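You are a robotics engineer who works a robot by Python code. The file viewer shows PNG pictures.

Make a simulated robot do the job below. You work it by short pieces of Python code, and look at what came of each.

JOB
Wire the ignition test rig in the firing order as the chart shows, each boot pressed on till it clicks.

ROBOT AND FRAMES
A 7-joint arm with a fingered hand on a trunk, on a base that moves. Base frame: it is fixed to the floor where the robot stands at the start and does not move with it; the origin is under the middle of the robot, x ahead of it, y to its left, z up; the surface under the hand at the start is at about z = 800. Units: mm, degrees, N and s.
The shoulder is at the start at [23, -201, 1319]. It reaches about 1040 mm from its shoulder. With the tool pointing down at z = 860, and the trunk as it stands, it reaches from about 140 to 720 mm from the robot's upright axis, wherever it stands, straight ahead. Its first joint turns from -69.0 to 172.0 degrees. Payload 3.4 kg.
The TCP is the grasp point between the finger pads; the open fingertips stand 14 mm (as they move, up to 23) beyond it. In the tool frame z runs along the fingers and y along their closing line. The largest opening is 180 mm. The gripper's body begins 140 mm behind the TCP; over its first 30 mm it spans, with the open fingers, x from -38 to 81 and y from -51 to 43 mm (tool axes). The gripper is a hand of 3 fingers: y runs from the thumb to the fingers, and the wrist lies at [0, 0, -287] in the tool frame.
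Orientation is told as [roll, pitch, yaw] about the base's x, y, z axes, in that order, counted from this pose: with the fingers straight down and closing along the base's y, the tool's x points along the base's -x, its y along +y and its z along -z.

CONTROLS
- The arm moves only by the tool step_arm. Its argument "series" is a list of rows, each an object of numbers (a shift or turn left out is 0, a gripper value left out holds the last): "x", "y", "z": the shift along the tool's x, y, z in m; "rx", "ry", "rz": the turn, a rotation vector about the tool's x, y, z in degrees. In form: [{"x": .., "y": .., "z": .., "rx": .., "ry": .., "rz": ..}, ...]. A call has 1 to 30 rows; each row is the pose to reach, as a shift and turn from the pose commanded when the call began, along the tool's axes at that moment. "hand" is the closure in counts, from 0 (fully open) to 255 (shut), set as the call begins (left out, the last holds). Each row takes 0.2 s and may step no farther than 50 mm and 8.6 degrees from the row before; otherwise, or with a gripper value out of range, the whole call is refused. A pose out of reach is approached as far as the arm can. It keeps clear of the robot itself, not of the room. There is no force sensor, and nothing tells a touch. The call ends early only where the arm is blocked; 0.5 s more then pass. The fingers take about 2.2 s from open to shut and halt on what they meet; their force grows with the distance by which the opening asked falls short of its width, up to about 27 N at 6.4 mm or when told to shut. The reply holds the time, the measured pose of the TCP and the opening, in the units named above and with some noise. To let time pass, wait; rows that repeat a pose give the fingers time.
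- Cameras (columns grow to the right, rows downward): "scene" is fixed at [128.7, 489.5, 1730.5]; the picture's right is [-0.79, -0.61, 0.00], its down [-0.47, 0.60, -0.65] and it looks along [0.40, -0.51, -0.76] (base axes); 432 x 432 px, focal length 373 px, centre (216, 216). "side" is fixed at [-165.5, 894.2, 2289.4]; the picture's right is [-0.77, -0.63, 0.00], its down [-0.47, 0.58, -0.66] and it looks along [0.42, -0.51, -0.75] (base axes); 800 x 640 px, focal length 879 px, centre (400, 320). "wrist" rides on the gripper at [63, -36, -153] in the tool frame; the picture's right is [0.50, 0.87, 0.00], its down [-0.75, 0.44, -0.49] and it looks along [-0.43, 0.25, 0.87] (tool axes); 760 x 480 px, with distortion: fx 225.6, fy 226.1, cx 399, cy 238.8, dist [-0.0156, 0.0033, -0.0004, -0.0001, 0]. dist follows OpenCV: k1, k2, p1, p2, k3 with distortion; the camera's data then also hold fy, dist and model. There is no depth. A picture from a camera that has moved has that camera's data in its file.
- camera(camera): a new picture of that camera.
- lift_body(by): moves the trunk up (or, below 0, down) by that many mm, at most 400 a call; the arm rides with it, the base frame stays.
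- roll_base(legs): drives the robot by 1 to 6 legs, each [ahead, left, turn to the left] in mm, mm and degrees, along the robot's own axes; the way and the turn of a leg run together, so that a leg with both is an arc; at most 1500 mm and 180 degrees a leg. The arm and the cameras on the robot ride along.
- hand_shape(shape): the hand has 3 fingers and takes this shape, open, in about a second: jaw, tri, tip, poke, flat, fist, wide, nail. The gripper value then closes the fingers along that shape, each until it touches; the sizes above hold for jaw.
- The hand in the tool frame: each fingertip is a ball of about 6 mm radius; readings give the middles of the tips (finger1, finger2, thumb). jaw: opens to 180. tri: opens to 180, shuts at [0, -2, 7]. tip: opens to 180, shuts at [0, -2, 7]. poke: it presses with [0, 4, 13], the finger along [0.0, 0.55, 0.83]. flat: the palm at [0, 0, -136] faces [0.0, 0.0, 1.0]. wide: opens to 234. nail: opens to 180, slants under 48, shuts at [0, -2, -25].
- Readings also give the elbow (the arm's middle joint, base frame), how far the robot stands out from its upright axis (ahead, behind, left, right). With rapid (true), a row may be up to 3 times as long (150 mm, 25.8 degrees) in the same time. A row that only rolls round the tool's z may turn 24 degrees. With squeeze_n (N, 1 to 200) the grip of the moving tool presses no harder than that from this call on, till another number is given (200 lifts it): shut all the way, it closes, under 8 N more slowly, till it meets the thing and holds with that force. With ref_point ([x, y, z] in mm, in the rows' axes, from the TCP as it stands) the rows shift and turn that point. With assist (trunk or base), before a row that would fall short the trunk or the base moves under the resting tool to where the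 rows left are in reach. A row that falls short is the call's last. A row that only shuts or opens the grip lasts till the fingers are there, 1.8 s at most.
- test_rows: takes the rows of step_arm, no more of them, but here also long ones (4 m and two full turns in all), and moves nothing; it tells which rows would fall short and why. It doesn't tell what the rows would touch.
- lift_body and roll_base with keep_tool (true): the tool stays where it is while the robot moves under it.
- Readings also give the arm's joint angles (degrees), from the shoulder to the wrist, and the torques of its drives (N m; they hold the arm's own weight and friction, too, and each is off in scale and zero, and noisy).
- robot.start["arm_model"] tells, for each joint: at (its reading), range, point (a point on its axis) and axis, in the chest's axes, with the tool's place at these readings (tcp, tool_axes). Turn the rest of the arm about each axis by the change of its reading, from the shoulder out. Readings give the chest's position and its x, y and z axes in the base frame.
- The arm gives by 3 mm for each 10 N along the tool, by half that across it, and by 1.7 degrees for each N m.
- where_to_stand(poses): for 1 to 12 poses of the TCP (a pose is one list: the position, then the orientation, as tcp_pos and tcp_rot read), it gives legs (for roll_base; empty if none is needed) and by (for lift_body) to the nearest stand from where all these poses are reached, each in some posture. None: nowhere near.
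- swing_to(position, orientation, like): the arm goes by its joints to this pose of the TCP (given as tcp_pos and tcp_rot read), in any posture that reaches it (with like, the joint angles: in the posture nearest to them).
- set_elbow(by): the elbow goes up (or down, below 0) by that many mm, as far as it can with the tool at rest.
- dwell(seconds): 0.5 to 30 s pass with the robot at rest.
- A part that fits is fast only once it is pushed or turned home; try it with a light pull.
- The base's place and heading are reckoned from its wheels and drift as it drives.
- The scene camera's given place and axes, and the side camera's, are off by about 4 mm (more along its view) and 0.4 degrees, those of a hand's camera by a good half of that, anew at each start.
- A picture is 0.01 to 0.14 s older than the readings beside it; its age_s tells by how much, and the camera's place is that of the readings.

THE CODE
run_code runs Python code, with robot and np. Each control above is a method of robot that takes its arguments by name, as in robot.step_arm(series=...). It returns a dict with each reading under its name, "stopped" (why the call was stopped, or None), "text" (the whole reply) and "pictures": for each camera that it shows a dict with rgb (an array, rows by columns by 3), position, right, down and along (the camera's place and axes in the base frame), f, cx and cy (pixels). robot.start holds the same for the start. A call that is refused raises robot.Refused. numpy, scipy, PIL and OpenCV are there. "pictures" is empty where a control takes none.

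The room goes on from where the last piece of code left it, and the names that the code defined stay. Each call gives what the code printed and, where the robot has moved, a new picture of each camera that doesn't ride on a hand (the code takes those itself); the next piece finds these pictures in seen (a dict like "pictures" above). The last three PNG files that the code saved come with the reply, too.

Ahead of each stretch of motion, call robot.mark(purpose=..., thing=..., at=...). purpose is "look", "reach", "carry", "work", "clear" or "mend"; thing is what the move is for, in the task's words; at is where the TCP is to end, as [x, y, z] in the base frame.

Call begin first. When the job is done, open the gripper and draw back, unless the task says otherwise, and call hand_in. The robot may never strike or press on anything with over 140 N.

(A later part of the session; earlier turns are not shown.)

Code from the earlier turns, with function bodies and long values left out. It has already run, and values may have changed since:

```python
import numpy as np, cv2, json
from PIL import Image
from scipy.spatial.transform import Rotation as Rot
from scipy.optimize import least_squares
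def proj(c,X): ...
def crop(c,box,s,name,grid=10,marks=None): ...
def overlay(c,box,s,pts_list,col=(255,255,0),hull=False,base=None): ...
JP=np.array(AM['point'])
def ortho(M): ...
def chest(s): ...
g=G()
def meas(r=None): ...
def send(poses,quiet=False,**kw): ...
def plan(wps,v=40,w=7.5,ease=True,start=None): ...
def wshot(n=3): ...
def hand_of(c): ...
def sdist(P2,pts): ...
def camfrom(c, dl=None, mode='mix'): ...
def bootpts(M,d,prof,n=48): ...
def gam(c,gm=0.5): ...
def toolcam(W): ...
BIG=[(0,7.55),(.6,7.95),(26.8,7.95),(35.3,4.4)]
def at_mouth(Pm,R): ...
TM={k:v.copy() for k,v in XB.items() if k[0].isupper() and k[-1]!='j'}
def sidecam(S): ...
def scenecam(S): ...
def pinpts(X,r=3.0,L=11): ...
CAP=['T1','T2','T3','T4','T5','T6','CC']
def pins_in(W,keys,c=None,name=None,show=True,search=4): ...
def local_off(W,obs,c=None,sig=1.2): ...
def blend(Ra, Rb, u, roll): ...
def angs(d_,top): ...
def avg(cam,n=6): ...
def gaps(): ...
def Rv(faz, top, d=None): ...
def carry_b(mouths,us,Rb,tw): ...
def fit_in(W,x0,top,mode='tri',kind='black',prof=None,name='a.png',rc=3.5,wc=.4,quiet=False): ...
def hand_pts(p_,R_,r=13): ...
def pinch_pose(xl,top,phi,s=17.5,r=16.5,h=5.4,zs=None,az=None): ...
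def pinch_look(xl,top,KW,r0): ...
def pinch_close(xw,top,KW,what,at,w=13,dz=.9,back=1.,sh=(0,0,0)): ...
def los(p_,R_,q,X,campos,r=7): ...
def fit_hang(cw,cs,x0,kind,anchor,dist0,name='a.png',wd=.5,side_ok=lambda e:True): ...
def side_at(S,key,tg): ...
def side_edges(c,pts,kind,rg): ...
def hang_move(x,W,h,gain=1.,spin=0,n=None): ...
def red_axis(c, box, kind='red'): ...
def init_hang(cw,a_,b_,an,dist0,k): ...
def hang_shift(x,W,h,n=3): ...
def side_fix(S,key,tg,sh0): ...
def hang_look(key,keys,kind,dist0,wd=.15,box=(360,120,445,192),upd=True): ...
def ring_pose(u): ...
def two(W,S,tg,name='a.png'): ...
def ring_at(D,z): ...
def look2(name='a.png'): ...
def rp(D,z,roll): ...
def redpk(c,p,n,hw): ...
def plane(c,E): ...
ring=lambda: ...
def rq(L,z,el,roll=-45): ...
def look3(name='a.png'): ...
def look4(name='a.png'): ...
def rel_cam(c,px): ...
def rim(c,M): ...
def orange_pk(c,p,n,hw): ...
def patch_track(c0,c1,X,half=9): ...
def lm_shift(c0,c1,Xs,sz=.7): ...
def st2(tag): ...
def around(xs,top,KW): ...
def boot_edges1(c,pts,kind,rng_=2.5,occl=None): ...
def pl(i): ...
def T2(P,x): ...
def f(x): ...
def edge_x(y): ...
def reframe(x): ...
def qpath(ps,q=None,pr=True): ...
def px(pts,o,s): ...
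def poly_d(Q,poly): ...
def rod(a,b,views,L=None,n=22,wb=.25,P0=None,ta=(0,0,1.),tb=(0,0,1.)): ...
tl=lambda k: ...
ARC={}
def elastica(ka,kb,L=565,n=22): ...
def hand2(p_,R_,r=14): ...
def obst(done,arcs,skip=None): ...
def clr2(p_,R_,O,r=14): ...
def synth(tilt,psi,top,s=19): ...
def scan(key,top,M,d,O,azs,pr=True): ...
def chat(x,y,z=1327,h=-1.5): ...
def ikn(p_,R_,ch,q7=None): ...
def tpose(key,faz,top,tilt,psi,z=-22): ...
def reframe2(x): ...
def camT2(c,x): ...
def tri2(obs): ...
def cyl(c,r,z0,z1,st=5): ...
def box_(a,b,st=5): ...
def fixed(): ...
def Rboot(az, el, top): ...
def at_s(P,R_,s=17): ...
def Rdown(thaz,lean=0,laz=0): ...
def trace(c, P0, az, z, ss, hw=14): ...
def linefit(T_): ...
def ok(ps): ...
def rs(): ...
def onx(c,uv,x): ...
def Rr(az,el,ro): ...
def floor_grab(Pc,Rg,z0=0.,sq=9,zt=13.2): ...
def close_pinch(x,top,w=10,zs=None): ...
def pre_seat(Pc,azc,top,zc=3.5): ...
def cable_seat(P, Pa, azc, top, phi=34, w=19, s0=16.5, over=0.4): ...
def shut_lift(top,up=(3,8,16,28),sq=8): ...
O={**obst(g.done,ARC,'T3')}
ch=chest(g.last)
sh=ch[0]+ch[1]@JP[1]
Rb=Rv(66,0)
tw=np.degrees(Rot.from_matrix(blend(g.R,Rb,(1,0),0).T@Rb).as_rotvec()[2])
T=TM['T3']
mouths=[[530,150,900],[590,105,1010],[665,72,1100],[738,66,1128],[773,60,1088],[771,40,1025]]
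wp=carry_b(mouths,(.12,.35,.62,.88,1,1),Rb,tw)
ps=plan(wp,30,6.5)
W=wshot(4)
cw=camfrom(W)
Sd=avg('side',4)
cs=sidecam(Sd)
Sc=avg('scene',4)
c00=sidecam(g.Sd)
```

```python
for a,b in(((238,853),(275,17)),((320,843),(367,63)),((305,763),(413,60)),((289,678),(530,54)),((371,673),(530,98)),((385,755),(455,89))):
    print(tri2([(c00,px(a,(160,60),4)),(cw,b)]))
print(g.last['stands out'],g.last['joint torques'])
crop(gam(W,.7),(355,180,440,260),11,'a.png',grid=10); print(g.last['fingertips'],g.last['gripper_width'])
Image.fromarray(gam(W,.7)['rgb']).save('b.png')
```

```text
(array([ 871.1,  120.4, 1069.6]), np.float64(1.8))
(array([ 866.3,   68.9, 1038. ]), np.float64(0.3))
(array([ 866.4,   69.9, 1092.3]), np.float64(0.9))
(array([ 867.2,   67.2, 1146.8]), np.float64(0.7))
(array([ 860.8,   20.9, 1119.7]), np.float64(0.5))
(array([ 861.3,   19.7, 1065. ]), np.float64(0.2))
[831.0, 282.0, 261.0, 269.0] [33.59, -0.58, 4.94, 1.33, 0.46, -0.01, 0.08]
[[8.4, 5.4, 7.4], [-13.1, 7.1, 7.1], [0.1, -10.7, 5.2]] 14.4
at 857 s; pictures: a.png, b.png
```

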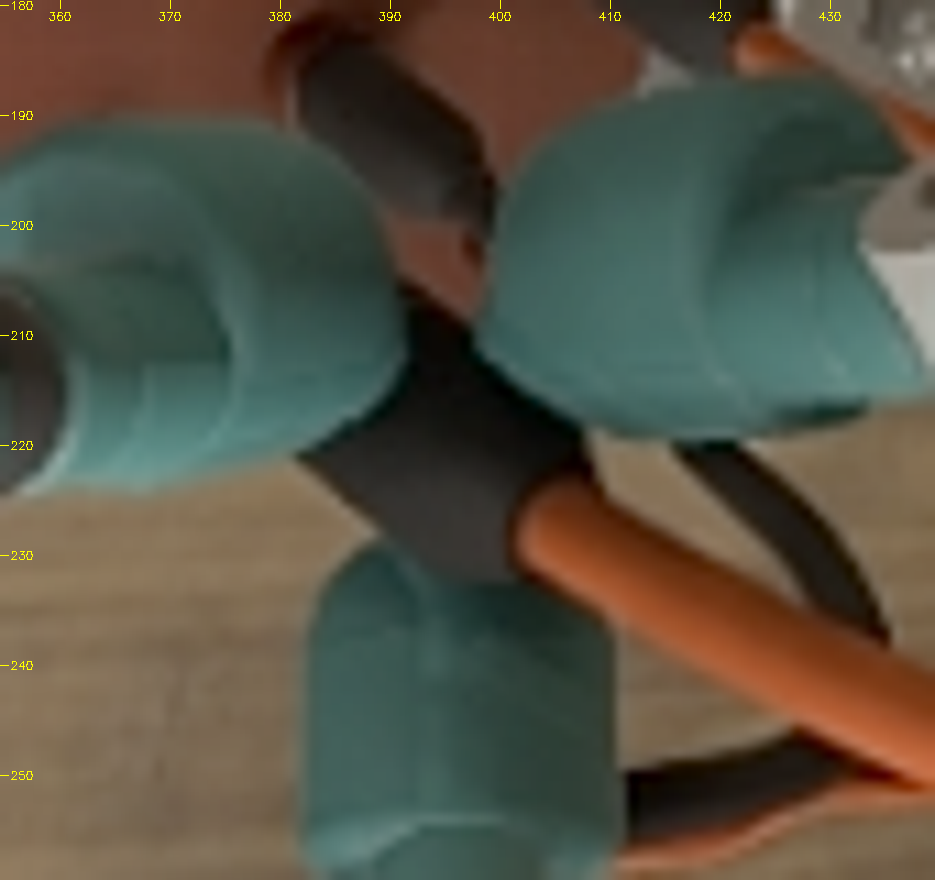

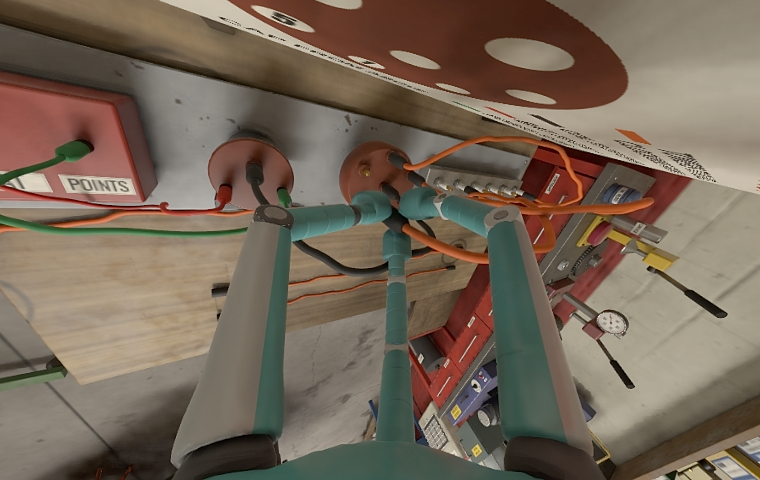

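```python
def sign_clear(p_,R_):
    c_=p_+R_@np.array([66,-38,-160.]); w_=p_-287*R_[:,2]; f=lambda P:866.4+.105*(P[1]-69)-P[0]
    return round(f(c_)-24,1),round(f(w_)-60,1),round(min(f(h[:3])-h[3] for h in hand_pts(p_,R_,14)[::3]),1)
print(sign_clear(*meas()))
for x0 in (g.bx.copy(),np.array([-4,-9,21,29,-9.]),np.array([-5,-11,22,36,-14.])):
    fit_in(W,x0,0,'tri',name='a.png'); print(gaps())
for az in(70,80,90):
    R_=Rv(az,0); p_=TM['T3']+[0,0,-11.3]-R_@g.M; z=R_[:,2]; wr=p_-[0,0,11]-287*z
    print(az,'lean',round(np.degrees(np.arctan2(-z[1],-z[0]))),'reach',np.linalg.norm(wr-sh).round(),sign_clear(p_,R_),clr2(p_,R_,O)[:4])
```

```text
(np.float64(-9.0), np.float64(29.3), np.float64(40.1))
mouth [-7.97 -8.32 26.06] pitch,yaw [ 27.2 -13.4] n 25 5 rms 0.23 s [26.  22.1 18.9] dist [11.2 11.7 12.3] under [43.  1.]
[135. 134.  91.]
mouth [-7.93 -8.62 26.1 ] pitch,yaw [ 27.8 -13.1] n 23 5 rms 0.25 s [26.2 22.3 18.9] dist [11.3 11.7 12.2] under [42.  2.]
[135. 134.  91.]
mouth [-8.02 -8.44 26.18] pitch,yaw [ 27.3 -13.4] n 23 5 rms 0.19 s [26.2 22.3 19. ] dist [11.2 11.7 12.3] under [43.  1.]
[135. 134.  91.]
70 lean 101 reach 682.0 (np.float64(28.3), np.float64(83.4), np.float64(60.2)) [(-22.7, 'aK', 'p', 1066), (16.1, 'T6', '1', 937), (19.0, 'T5', '2', 916), (19.1, 'CC', '2', 937)]
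80 lean 111 reach 657.0 (np.float64(47.6), np.float64(107.6), np.float64(62.0)) [(-21.1, 'aK', 'p', 1068), (13.0, 'aG', 't', 980), (15.5, 'CC', '2', 937), (19.2, 'T6', '1', 937)]
90 lean 121 reach 633.0 (np.float64(67.9), np.float64(129.9), np.float64(64.7)) [(-16.7, 'aK', 'p', 1062), (9.9, 'aG', 't', 966), (11.4, 'CC', '2', 937), (19.0, 'CN', 't', 941)]
at 857 s; pictures: a.png
```

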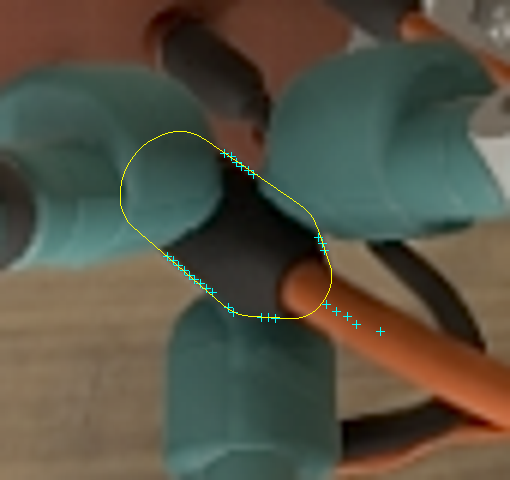

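```python
Rb=Rv(70,0); mo=g.p+g.R@g.M; T=TM['T3']; print(mo.round(1))
a=overlay(cs,(260,255,300,295),12,[bootpts(mo,g.R@g.d,BIG)],hull=True,base=crop(gam(cs,.6),(260,255,300,295),12,None,grid=0)); Image.fromarray(a).save('c.png')
wp=[at_mouth(mo+[-5,-3,-10],blend(g.R,Rb,.6,0)),at_mouth(T+[6,24,88],Rb),at_mouth(T+[2,8,32],Rb)]
ps=plan(wp,16,4); print(len(ps),[sign_clear(*x)[0] for x in ps])
if ok(ps+[at_mouth(T-[0,0,23],Rb)]):
    send(ps); W=wshot(2); fit_in(W,g.bx,0,'tri',name='a.png'); print(gaps()); cw=camfrom(W); crop(gam(W,.7),(300,120,500,300),5,'b.png',grid=0,marks=proj(cw,[TM[k] for k in CAP]))
```

```text
[ 769.2   50.3 1045.7]
10 [np.float64(-1.3), np.float64(12.0), np.float64(17.9), np.float64(22.5), np.float64(25.1), np.float64(25.5), np.float64(26.1), np.float64(26.6), np.float64(27.0), np.float64(27.1)]
t 862.9 pos [758.7  20.3 979.3] err [-2.9 -1.2  0.3] rot [-0.1 -0.1 -0.3] w 14.3 stop None
  q [89.4, 15.8, -95.2, 50.9, -116.1, 95.6, -41.8] tau [32.37, -0.27, 7.73, 1.49, 0.58, 0.02, 0.13] elbow [441.0, -40.0, 1291.4] tips [[9.8, 3.9, 5.7], [-11.8, 7.3, 6.8], [0.1, -10.7, 5.2]] chest [66.0, 254.2, 1303.5]
mouth [-11.55  -5.    28.45] pitch,yaw [ 14.  -21.8] n 20 6 rms 0.12 s [30.4 22.2 24. ] dist [11.3 11.3 11.5] under [ 72. -20.]
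[128. 141.  91.]
at 863 s; pictures: scene, side, c.png, a.png, b.png
```

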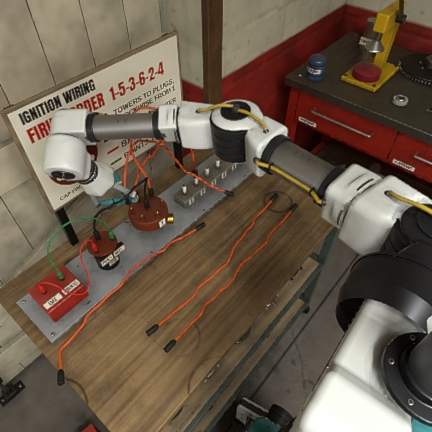

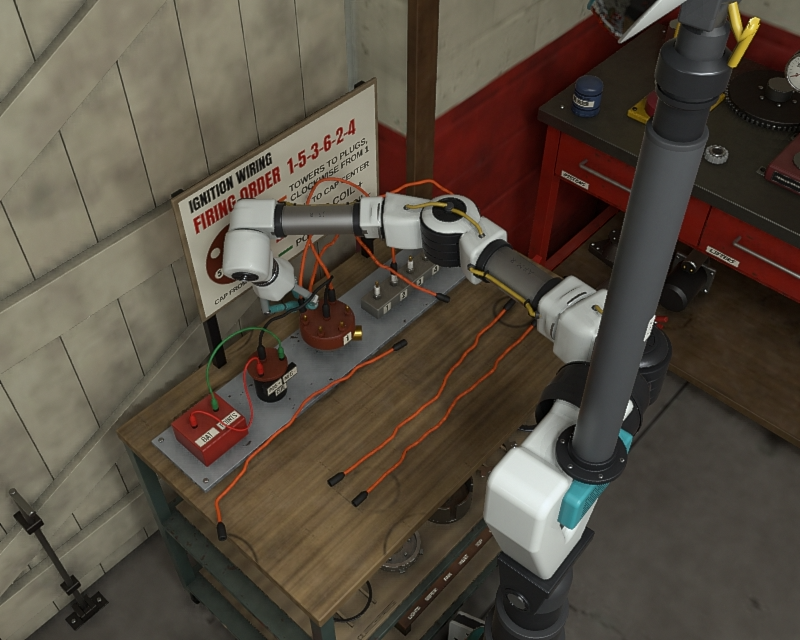

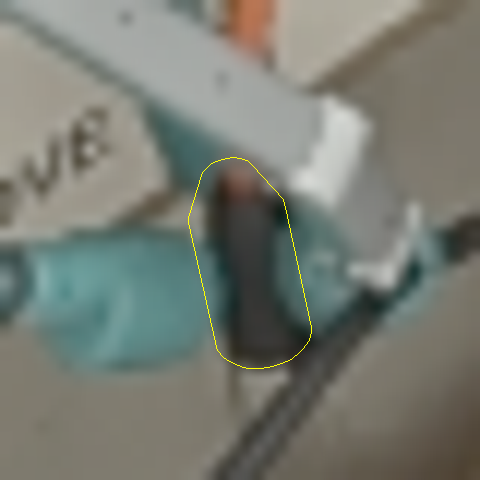

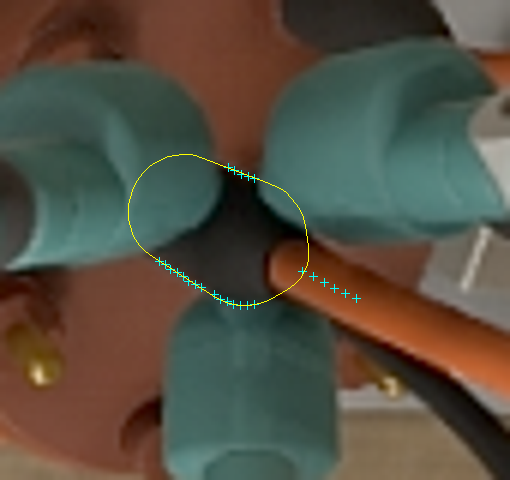

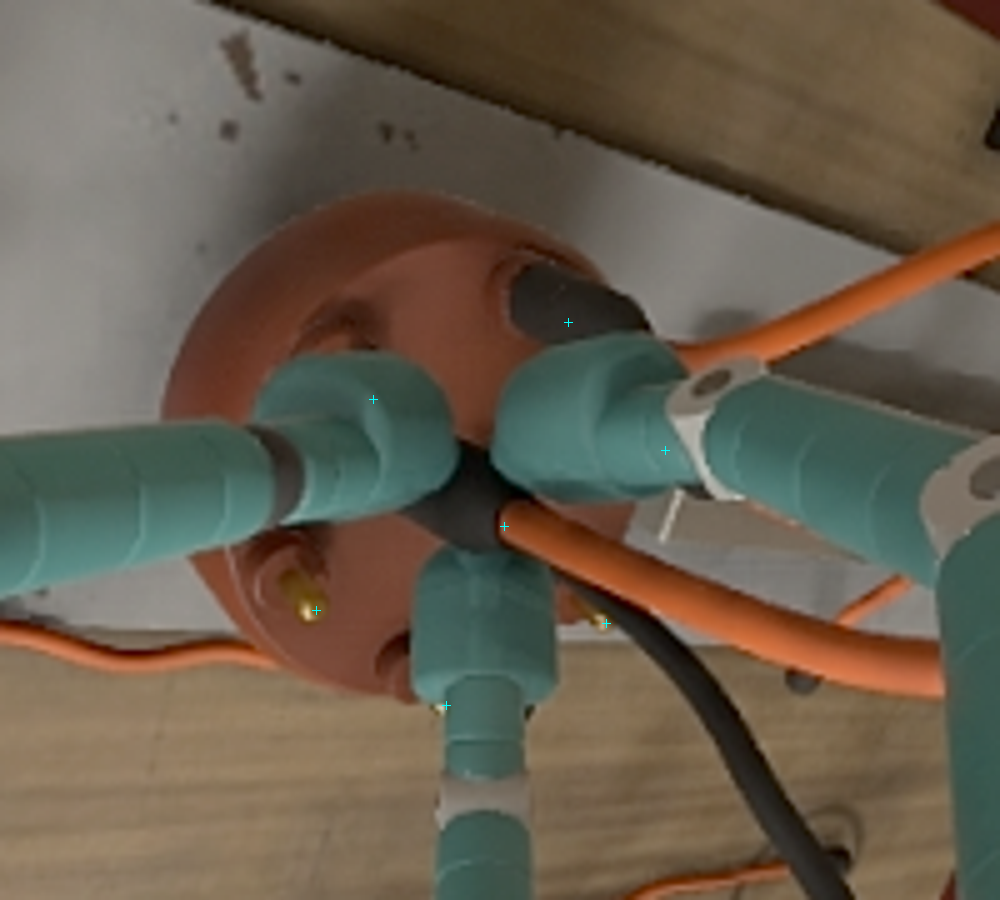

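```python
Sd=avg('side',6); cs=sidecam(Sd); Sc=avg('scene',6); cc=scenecam(Sc); W=wshot(3); fit_in(W,g.bx,0,'tri',name='a.png'); cw=camfrom(W)
obs,_=pins_in(W,['T5','T4','T1'],cw); off=local_off(W,obs,cw,sig=2); print('off',off.round(2))
mo=(W['tp']+W['cp'])/2+W['tR']@g.M; dv=W['tR']@g.d; print('mouth-T3',(mo-TM['T3']-off).round(1),'axis',dv.round(2),g.last['fingertips'])
a=overlay(cs,(275,280,335,340),9,[bootpts(mo-off,dv,BIG)],hull=True,base=crop(gam(cs,.6),(275,280,335,340),9,None,grid=0,marks=proj(cs,[TM[k] for k in CAP]))); b=overlay(cc,(105,178,159,232),10,[bootpts(mo-off,dv,BIG)],hull=True,base=crop(gam(cc,.6),(105,178,159,232),10,None,grid=0)); Image.fromarray(np.hstack([a,b])).save('b.png')
crop(gam(cs,.8),(260,160,470,360),5,'c.png',grid=0);
```

```text
mouth [-11.48  -4.9   28.32] pitch,yaw [ 13.8 -21.8] n 20 6 rms 0.13 s [30.3 22.  23.9] dist [11.3 11.3 11.5] under [ 73. -20.]
  T5 [-0.6 -1.4] 1.0 0.14;
off [ 1.19  0.48 -0.84]
mouth-T3 [-4.8  3.7 31.9] axis [-0.2  -0.18 -0.96] [[9.8, 3.9, 5.7], [-11.8, 7.3, 6.8], [0.1, -10.7, 5.2]]
at 863 s; pictures: a.png, b.png, c.png
```

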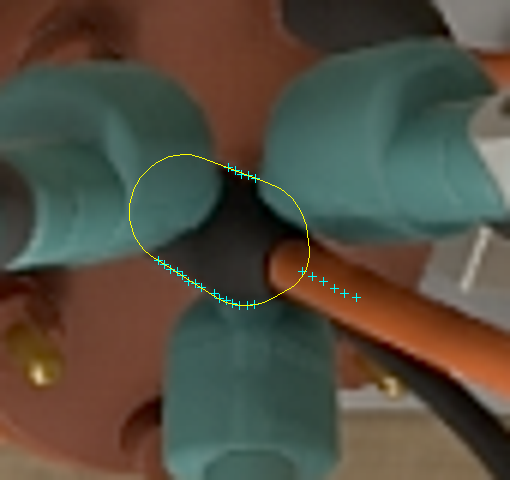

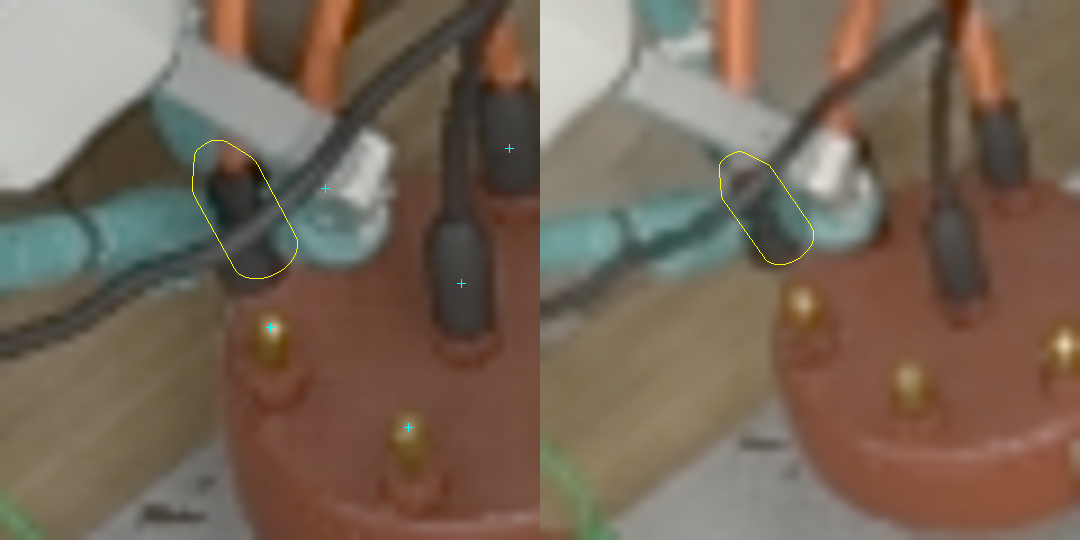

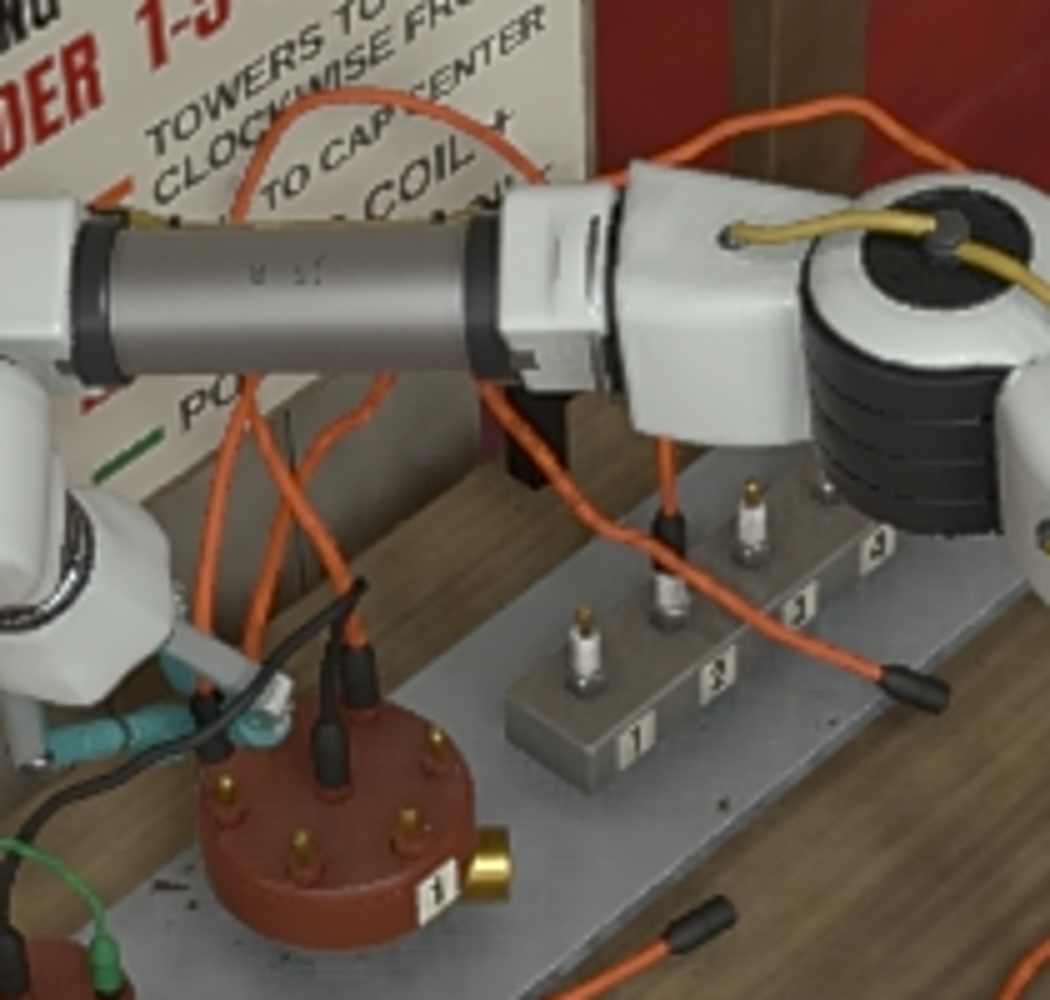

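```python
Sd=avg('side',12); cs=sidecam(Sd); Sc=avg('scene',12); cc=scenecam(Sc); W=wshot(6); cw=camfrom(W)
a=crop(gam(cs,.5),(288,288,320,324),24,None,grid=4); b=crop(gam(cc,.5),(117,187,141,214),32,None,grid=4); Image.fromarray(np.hstack([a,b])).save('a.png')
crop(gam(W,.5),(372,195,422,245),18,'b.png',grid=5);
```

```text
at 863 s; pictures: a.png, b.png
```

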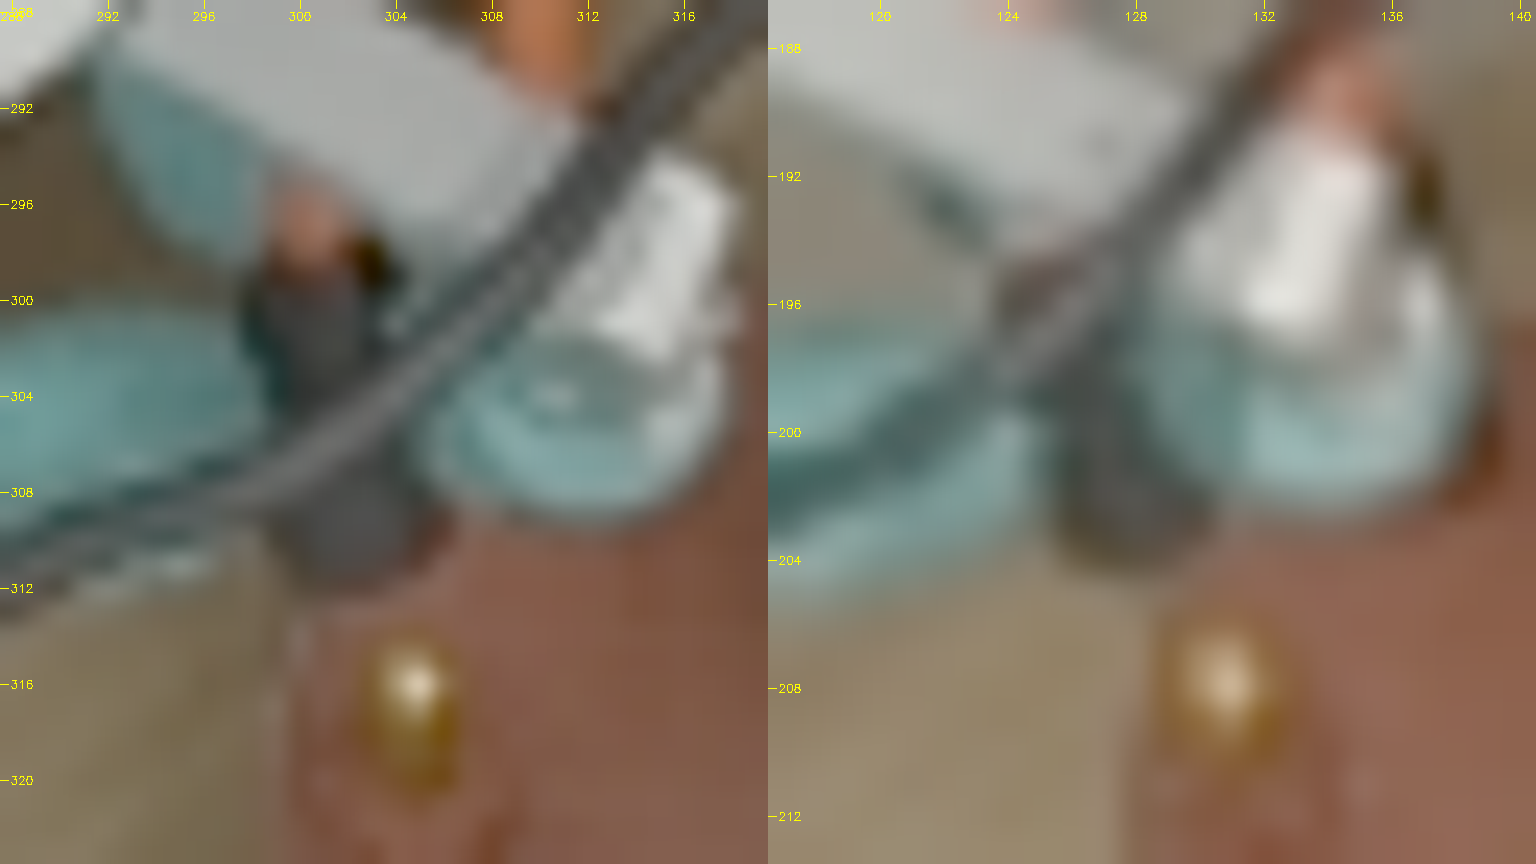

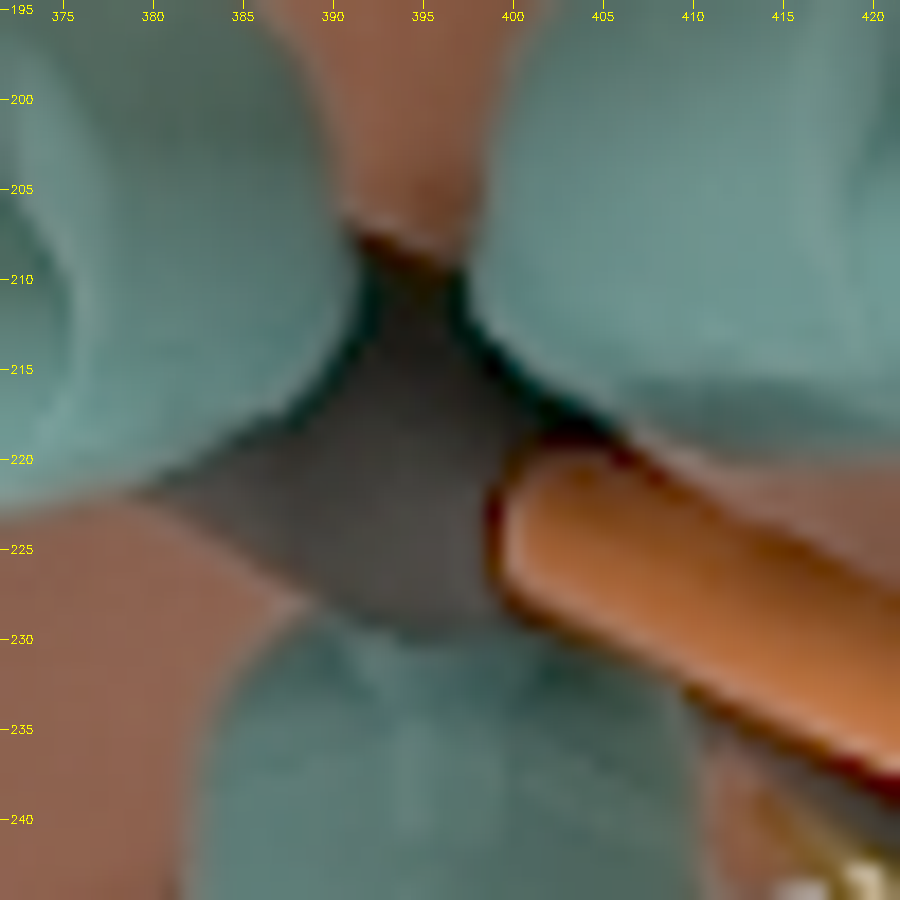

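```python
import inspect
cs=avg('side',8); cc=avg('scene',8); W=wshot(4)
Image.fromarray(cs['rgb']).save('a.png')
Image.fromarray(gam(W,.85)['rgb'] if isinstance(gam(W,.85),dict) else gam(W,.85)).save('b.png')
a=Image.fromarray(cs['rgb']).crop((265,265,345,345)).resize((800,800),Image.BICUBIC)
b=Image.fromarray(cc['rgb']).crop((100,170,160,230)).resize((800,800),Image.BICUBIC)
Image.fromarray(np.hstack([np.array(a),np.array(b)])).save('c.png')
print(g.last['fingertips'],g.last['gripper_width'],meas()[0],g.p)
```

```text
[[9.8, 3.9, 5.7], [-11.8, 7.3, 6.8], [0.1, -10.7, 5.2]] 14.3 [758.7  20.3 979.3] [761.62782668  21.47615955 978.97022929]
at 863 s; pictures: a.png, b.png, c.png
```

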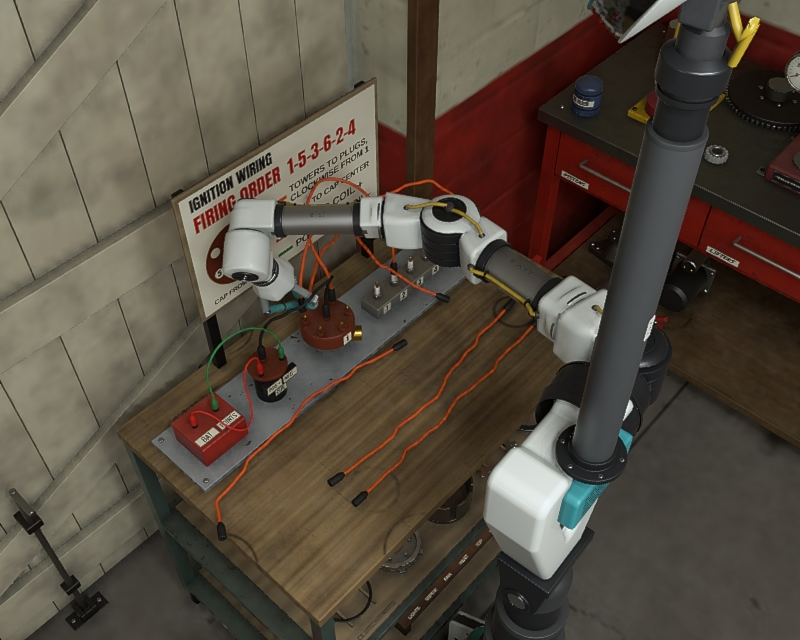

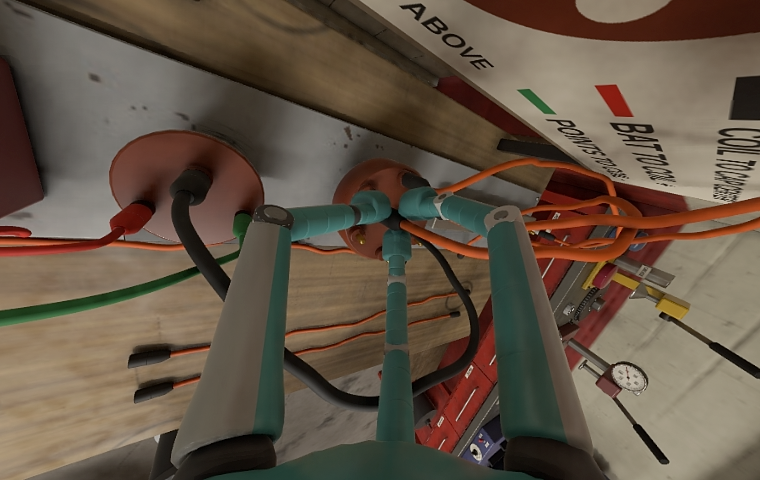

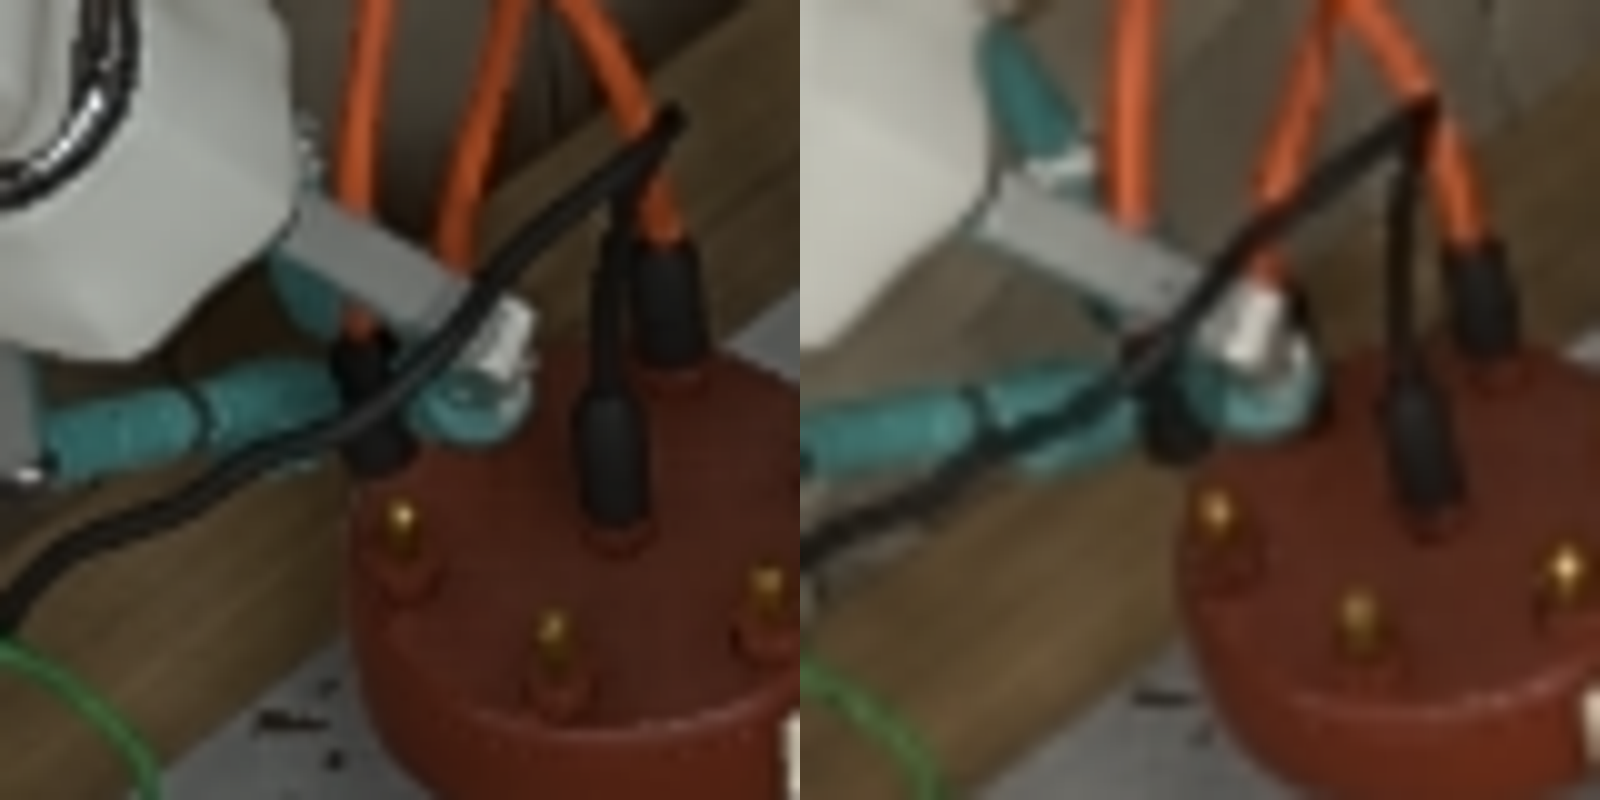

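```python
S=sidecam(cs); C=scenecam(cc); pm,Rm=meas(); cwW=camfrom(W)
tips=pm+np.array(g.last['fingertips'])@Rm.T
print('tips',tips.round(1),tips.mean(0).round(1))
def prof_r(s): return np.interp(s,[0,.6,26.8,35.3,60],[7.55,7.95,7.95,4.4,3.5])
def tipgap(M,d,T):
    s=-(T-M)@d; r=np.linalg.norm(np.cross(T-M,d),axis=1)
    ss=np.linspace(0,35.3,120); return np.array([np.min(np.hypot(ss-a,prof_r(ss)-b)) for a,b in zip(s,r)]),s
# hypothesis from hand-picked points
def f(x):
    M=x[:3]; d=np.array([x[3],x[4],-1.]); d/=np.linalg.norm(d); tail=M-d*35.3
    gp,s=tipgap(M,d,tips)
    return np.r_[(proj(S,tail)-[300.5,298.7])/.6,(proj(S,M)-[302.3,309.8])/.5,(proj(cwW,tail)-[403.5,224])/1.2,(gp-gp.mean())/.7,(gp.mean()-4.7)/1,x[3:]/.3]
s_=least_squares(f,np.r_[TM['T3']+[0,0,32],0,0]); x=s_.x; M=x[:3]; d=np.array([x[3],x[4],-1.]); d/=np.linalg.norm(d)
print(x.round(2),s_.fun.round(1),tipgap(M,d,tips), (M-TM['T3']).round(1))
def show3(M,d,S,C,cwW,name='a.png'):
    B=bootpts(M,d,BIG)
    q=proj(S,M-d*12); b1=(int(q[0])-16,int(q[1])-16,int(q[0])+16,int(q[1])+16); q=proj(C,M-d*12); b2=(int(q[0])-12,int(q[1])-12,int(q[0])+12,int(q[1])+12); q=proj(cwW,M-d*20); b3=(int(q[0])-32,int(q[1])-32,int(q[0])+32,int(q[1])+32)
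    r1=[crop(gam(S,.7),b1,18,None,grid=5),crop(gam(C,.7),b2,24,None,grid=5),crop(gam(cwW,.6),b3,9,None,grid=10)]
    r2=[overlay(c_,b_,k,[B],hull=True,base=im.copy()) for c_,b_,k,im in zip((S,C,cwW),(b1,b2,b3),(18,24,9),r1)]
    Image.fromarray(np.vstack([np.hstack(r1),np.hstack(r2)])).save(name)
show3(M,d,S,C,cwW)
```

```text
tips [[767.3  12.  978.4]
 [745.9  13.5 973.9]
 [762.6  26.7 970. ]] [758.6  17.4 974.1]
[756.59  14.95 943.2   -0.03   0.02] [ 0.1 -1.6 -0.3 -0.1 -1.2 -0.8  0.3 -0.5  0.3  0.4 -0.1  0.1] (array([5.29178327, 4.73463457, 5.28843755]), array([35.52840121, 30.45541586, 26.81532013])) [-0.5  5.5 24.5]
at 863 s; pictures: a.png
```

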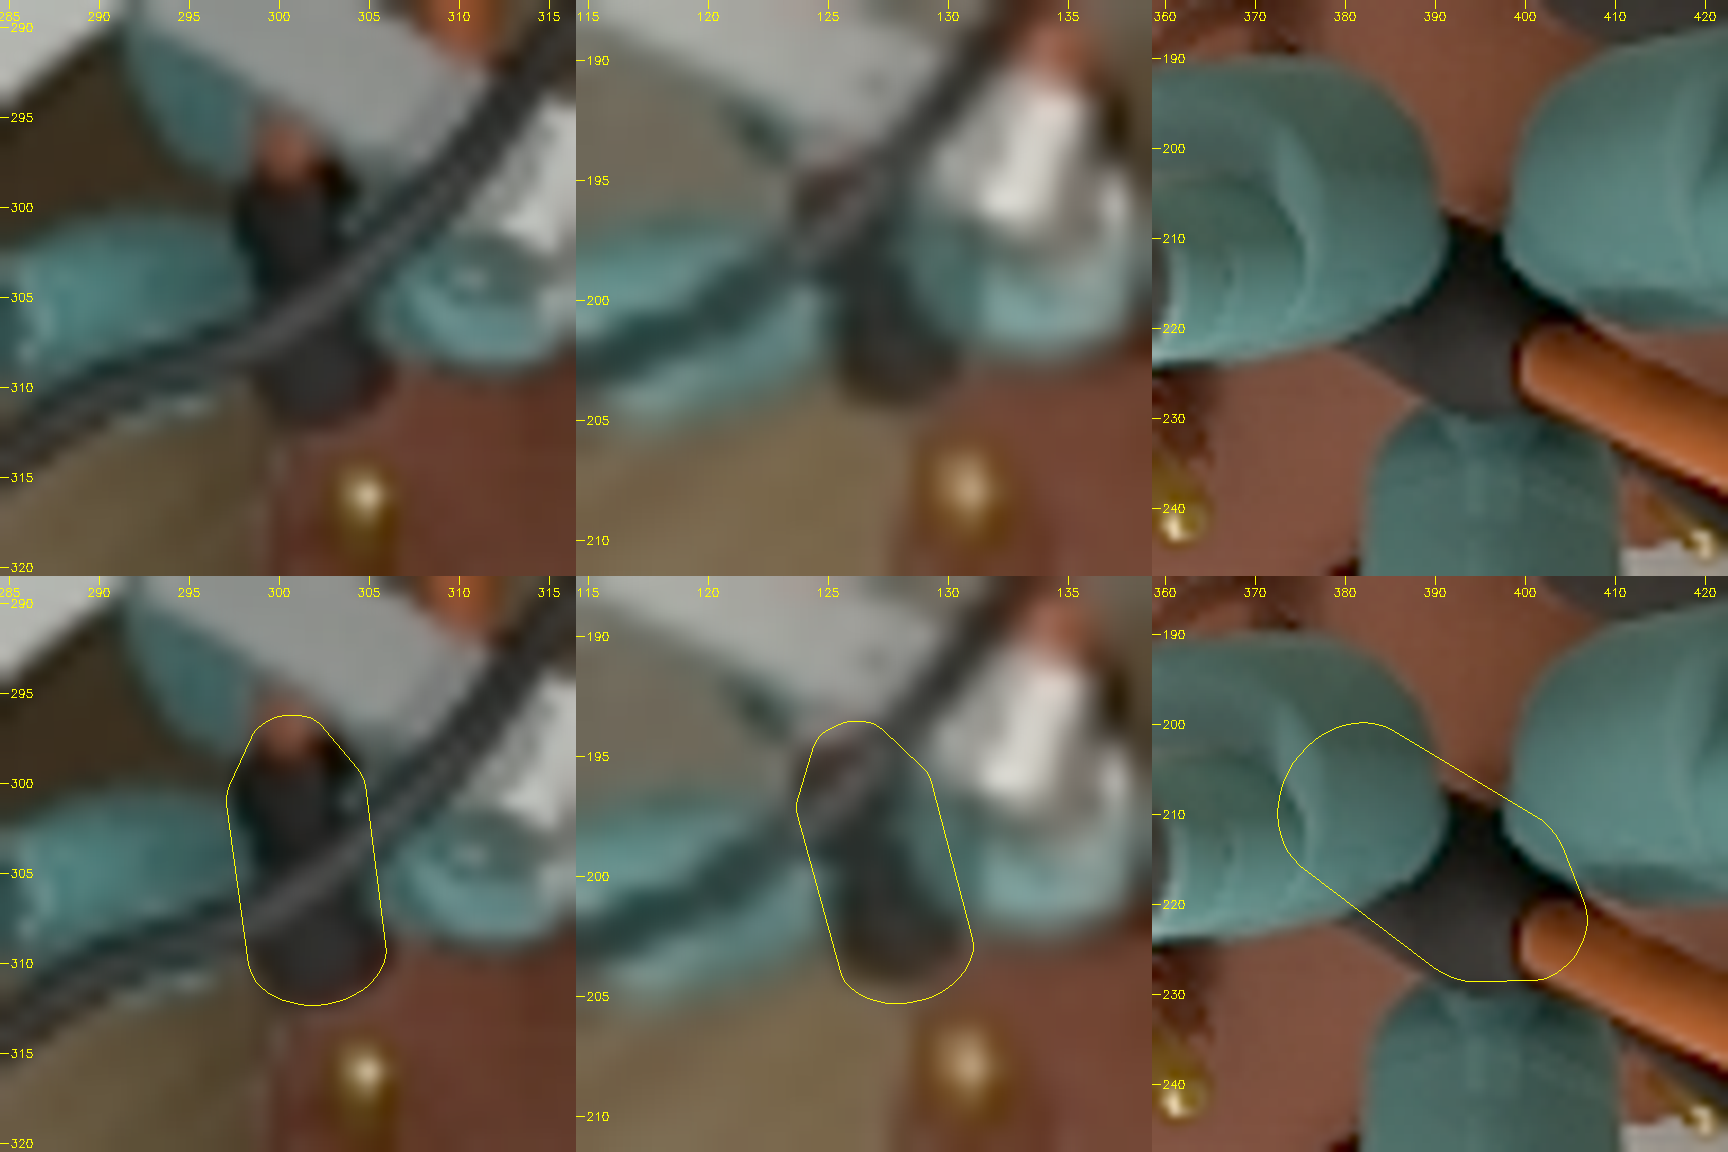

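```python
cT=toolcam(W)
obs,_=pins_in(W,['T1','T4','T5'],cwW); off=local_off(W,obs,cwW,sig=2); print('off',off)
hp,hR=hand_of(W); Rw=ortho(W['tR']+hR); pw=(W['tp']+W['cp'])/2
print(pw,pm,hp)
Ew=np.array([[391,207.2],[397,209],[380,222.2],[384,225],[388,227.8],[395,230]])
Es=np.array([[297.7,300.5],[298.8,309],[302,312.4],[306,309.2],[300,311.8],[304.5,311.6],[304,299.3]])
Ec=np.array([[125.4,202],[127.7,204.5],[130.6,202.5],[123.3,196]])
def ring(P,d,r,n=60):
    a=np.cross(d,[.3,.5,.81]); a/=np.linalg.norm(a); b=np.cross(d,a); t=np.linspace(0,2*np.pi,n,endpoint=False); return P+r*(np.outer(np.cos(t),a)+np.outer(np.sin(t),b))
tt=np.array(g.last['fingertips'])
def jf(x):
    M=x[:3]; d=np.array([x[3],x[4],-1.]); d/=np.linalg.norm(d); o=x[5:8]
    Mt=Rw.T@(M+o-pw); dt=Rw.T@d
    gp,s=tipgap(Mt,dt,tt); B=bootpts(M,d,BIG); Bt=bootpts(Mt,dt,BIG)
    cab=np.vstack([ring(Mt-dt*35.3,dt,3.5),ring(Mt-dt*45,dt,3.5)]); cabw=np.vstack([ring(M-d*35.3,d,3.5),ring(M-d*45,d,3.5)])
    return np.r_[sdist(proj(S,B),Es)/.4,sdist(proj(C,B),Ec)/.5,sdist(proj(cT,Bt),Ew)/.4,sdist(proj(cT,cab),[[399.6,224],[401,220.5],[404,219.4],[401.5,227.7]])/.5,sdist(proj(S,cabw),[[300.5,299.2]])/.5,(gp-gp.mean())/.7,(gp.mean()-4.7)/1,(o-off)/.8]
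x0=np.r_[M,0,0,off]
s_=least_squares(jf,x0,diff_step=None,x_scale=[1,1,1,.03,.03,1,1,1],jac=lambda x:np.array([(jf(x+e)-jf(x-e))/(2*e.sum()) for e in np.diag([.15,.15,.15,.005,.005,.15,.15,.15])]).T); x=s_.x
M=x[:3]; d=np.array([x[3],x[4],-1.]); d/=np.linalg.norm(d); o=x[5:8]; Mt=Rw.T@(M+o-pw); dt=Rw.T@d
print(x.round(2),s_.fun.round(1),tipgap(Mt,dt,tt),(M-TM['T3']).round(1),Mt.round(1),angs(dt,0))
print('sd',np.sqrt(np.diag(np.linalg.inv(s_.jac.T@s_.jac))).round(2))
cw2=dict(cwW); cw2['position']=np.array(cwW['position'])-o
show3(M,d,S,C,cw2)
```

```text
T5 [-0.52 -1.35] 0.96 0.11;
off [ 1.1512707   0.40543516 -0.78009287]
[760.16391334  20.88807977 979.13511465] [758.7  20.3 979.3] [759.0675197   21.23313957 979.62242579]
[753.02  17.57 947.51  -0.1    0.05   2.2    0.31   0.02] [ 1.9  0.9 -0.3  0.7  0.1  0.1  1.4  0.9  1.5  0.8 -0.5  1.6 -0.3  1.  -0.  -1.1  0.6  0.5  0.   0.7  0.7 -2.2  1.2 -1.6  0.4 -0.7  1.3 -0.1  1. ] (array([4.85939934, 2.89845943, 4.33656719]), array([32.18211514, 25.43488107, 22.69227142])) [-4.1  8.2 28.8] [-11.4 -10.1  28.3] (np.float64(28.70093218015949), np.float64(-19.964476086976195))
sd [0.6  0.62 0.78 0.02 0.02 0.63 0.59 0.69]
at 863 s; pictures: a.png
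```

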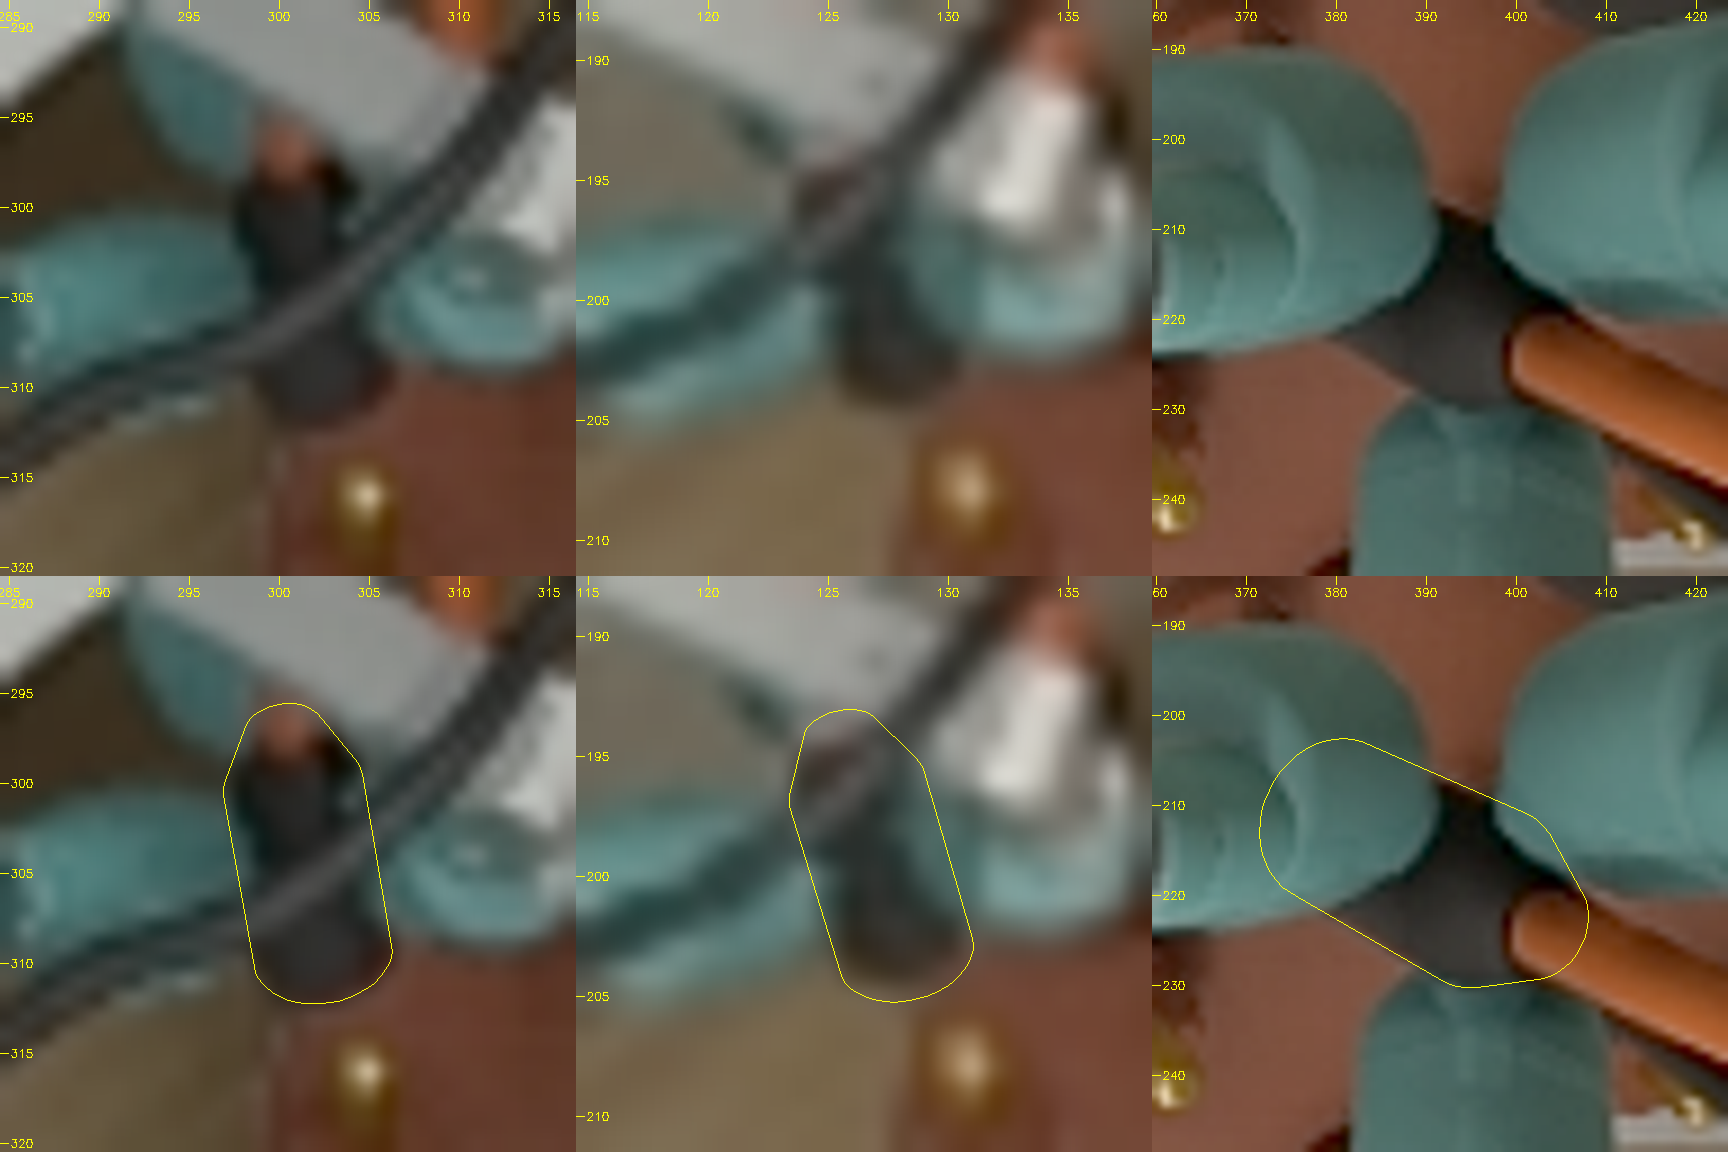

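```python
print({k:proj(cwW,TM[k]).round(1) for k in CAP})
B_=[bootpts(TM[k]+[0,0,-11.3],[0,0,-1.],BIG) for k in ('T6','T2','CC')]+[pinpts(TM[k],3.1,11) for k in('T1','T3','T4','T5')]
box=(335,155,445,265)
im=overlay(cwW,box,9,B_,hull=True,base=crop(gam(cwW,.6),box,9,None,grid=10)); Image.fromarray(im).save('a.png')
print(cwW['position'],S['position'],C['position'])
for k in ('T1','T3','T4','T5'):
    print(k,proj(S,TM[k]).round(2),proj(C,TM[k]).round(2))
box=(295,305,345,335); im=overlay(S,box,20,[pinpts(TM[k],3.1,11) for k in('T1','T3','T4','T5')]+B_[:3],hull=True,base=crop(gam(S,.7),box,20,None,grid=5)); Image.fromarray(im).save('b.png')
```

```text
{'T1': array([388.8, 260.5]), 'T2': array([432.5, 209.6]), 'T3': array([374.2, 199.4]), 'T4': array([420.8, 244.2]), 'T5': array([362.8, 241.7]), 'T6': array([413.2, 184. ]), 'CC': array([400.4, 224.7])}
[ 814.33420187  110.05420297 1109.33717855] [-128.14250998  900.93988319 2290.29838519] [ 140.1043543   475.22925305 1732.28685928]
T1 [341.17 321.89] [157.02 211.64]
T3 [304.6  315.93] [130.94 207.86]
T4 [346.61 306.11] [161.38 200.3 ]
T5 [319.88 326.98] [141.47 215.62]
at 863 s; pictures: a.png, b.png
```

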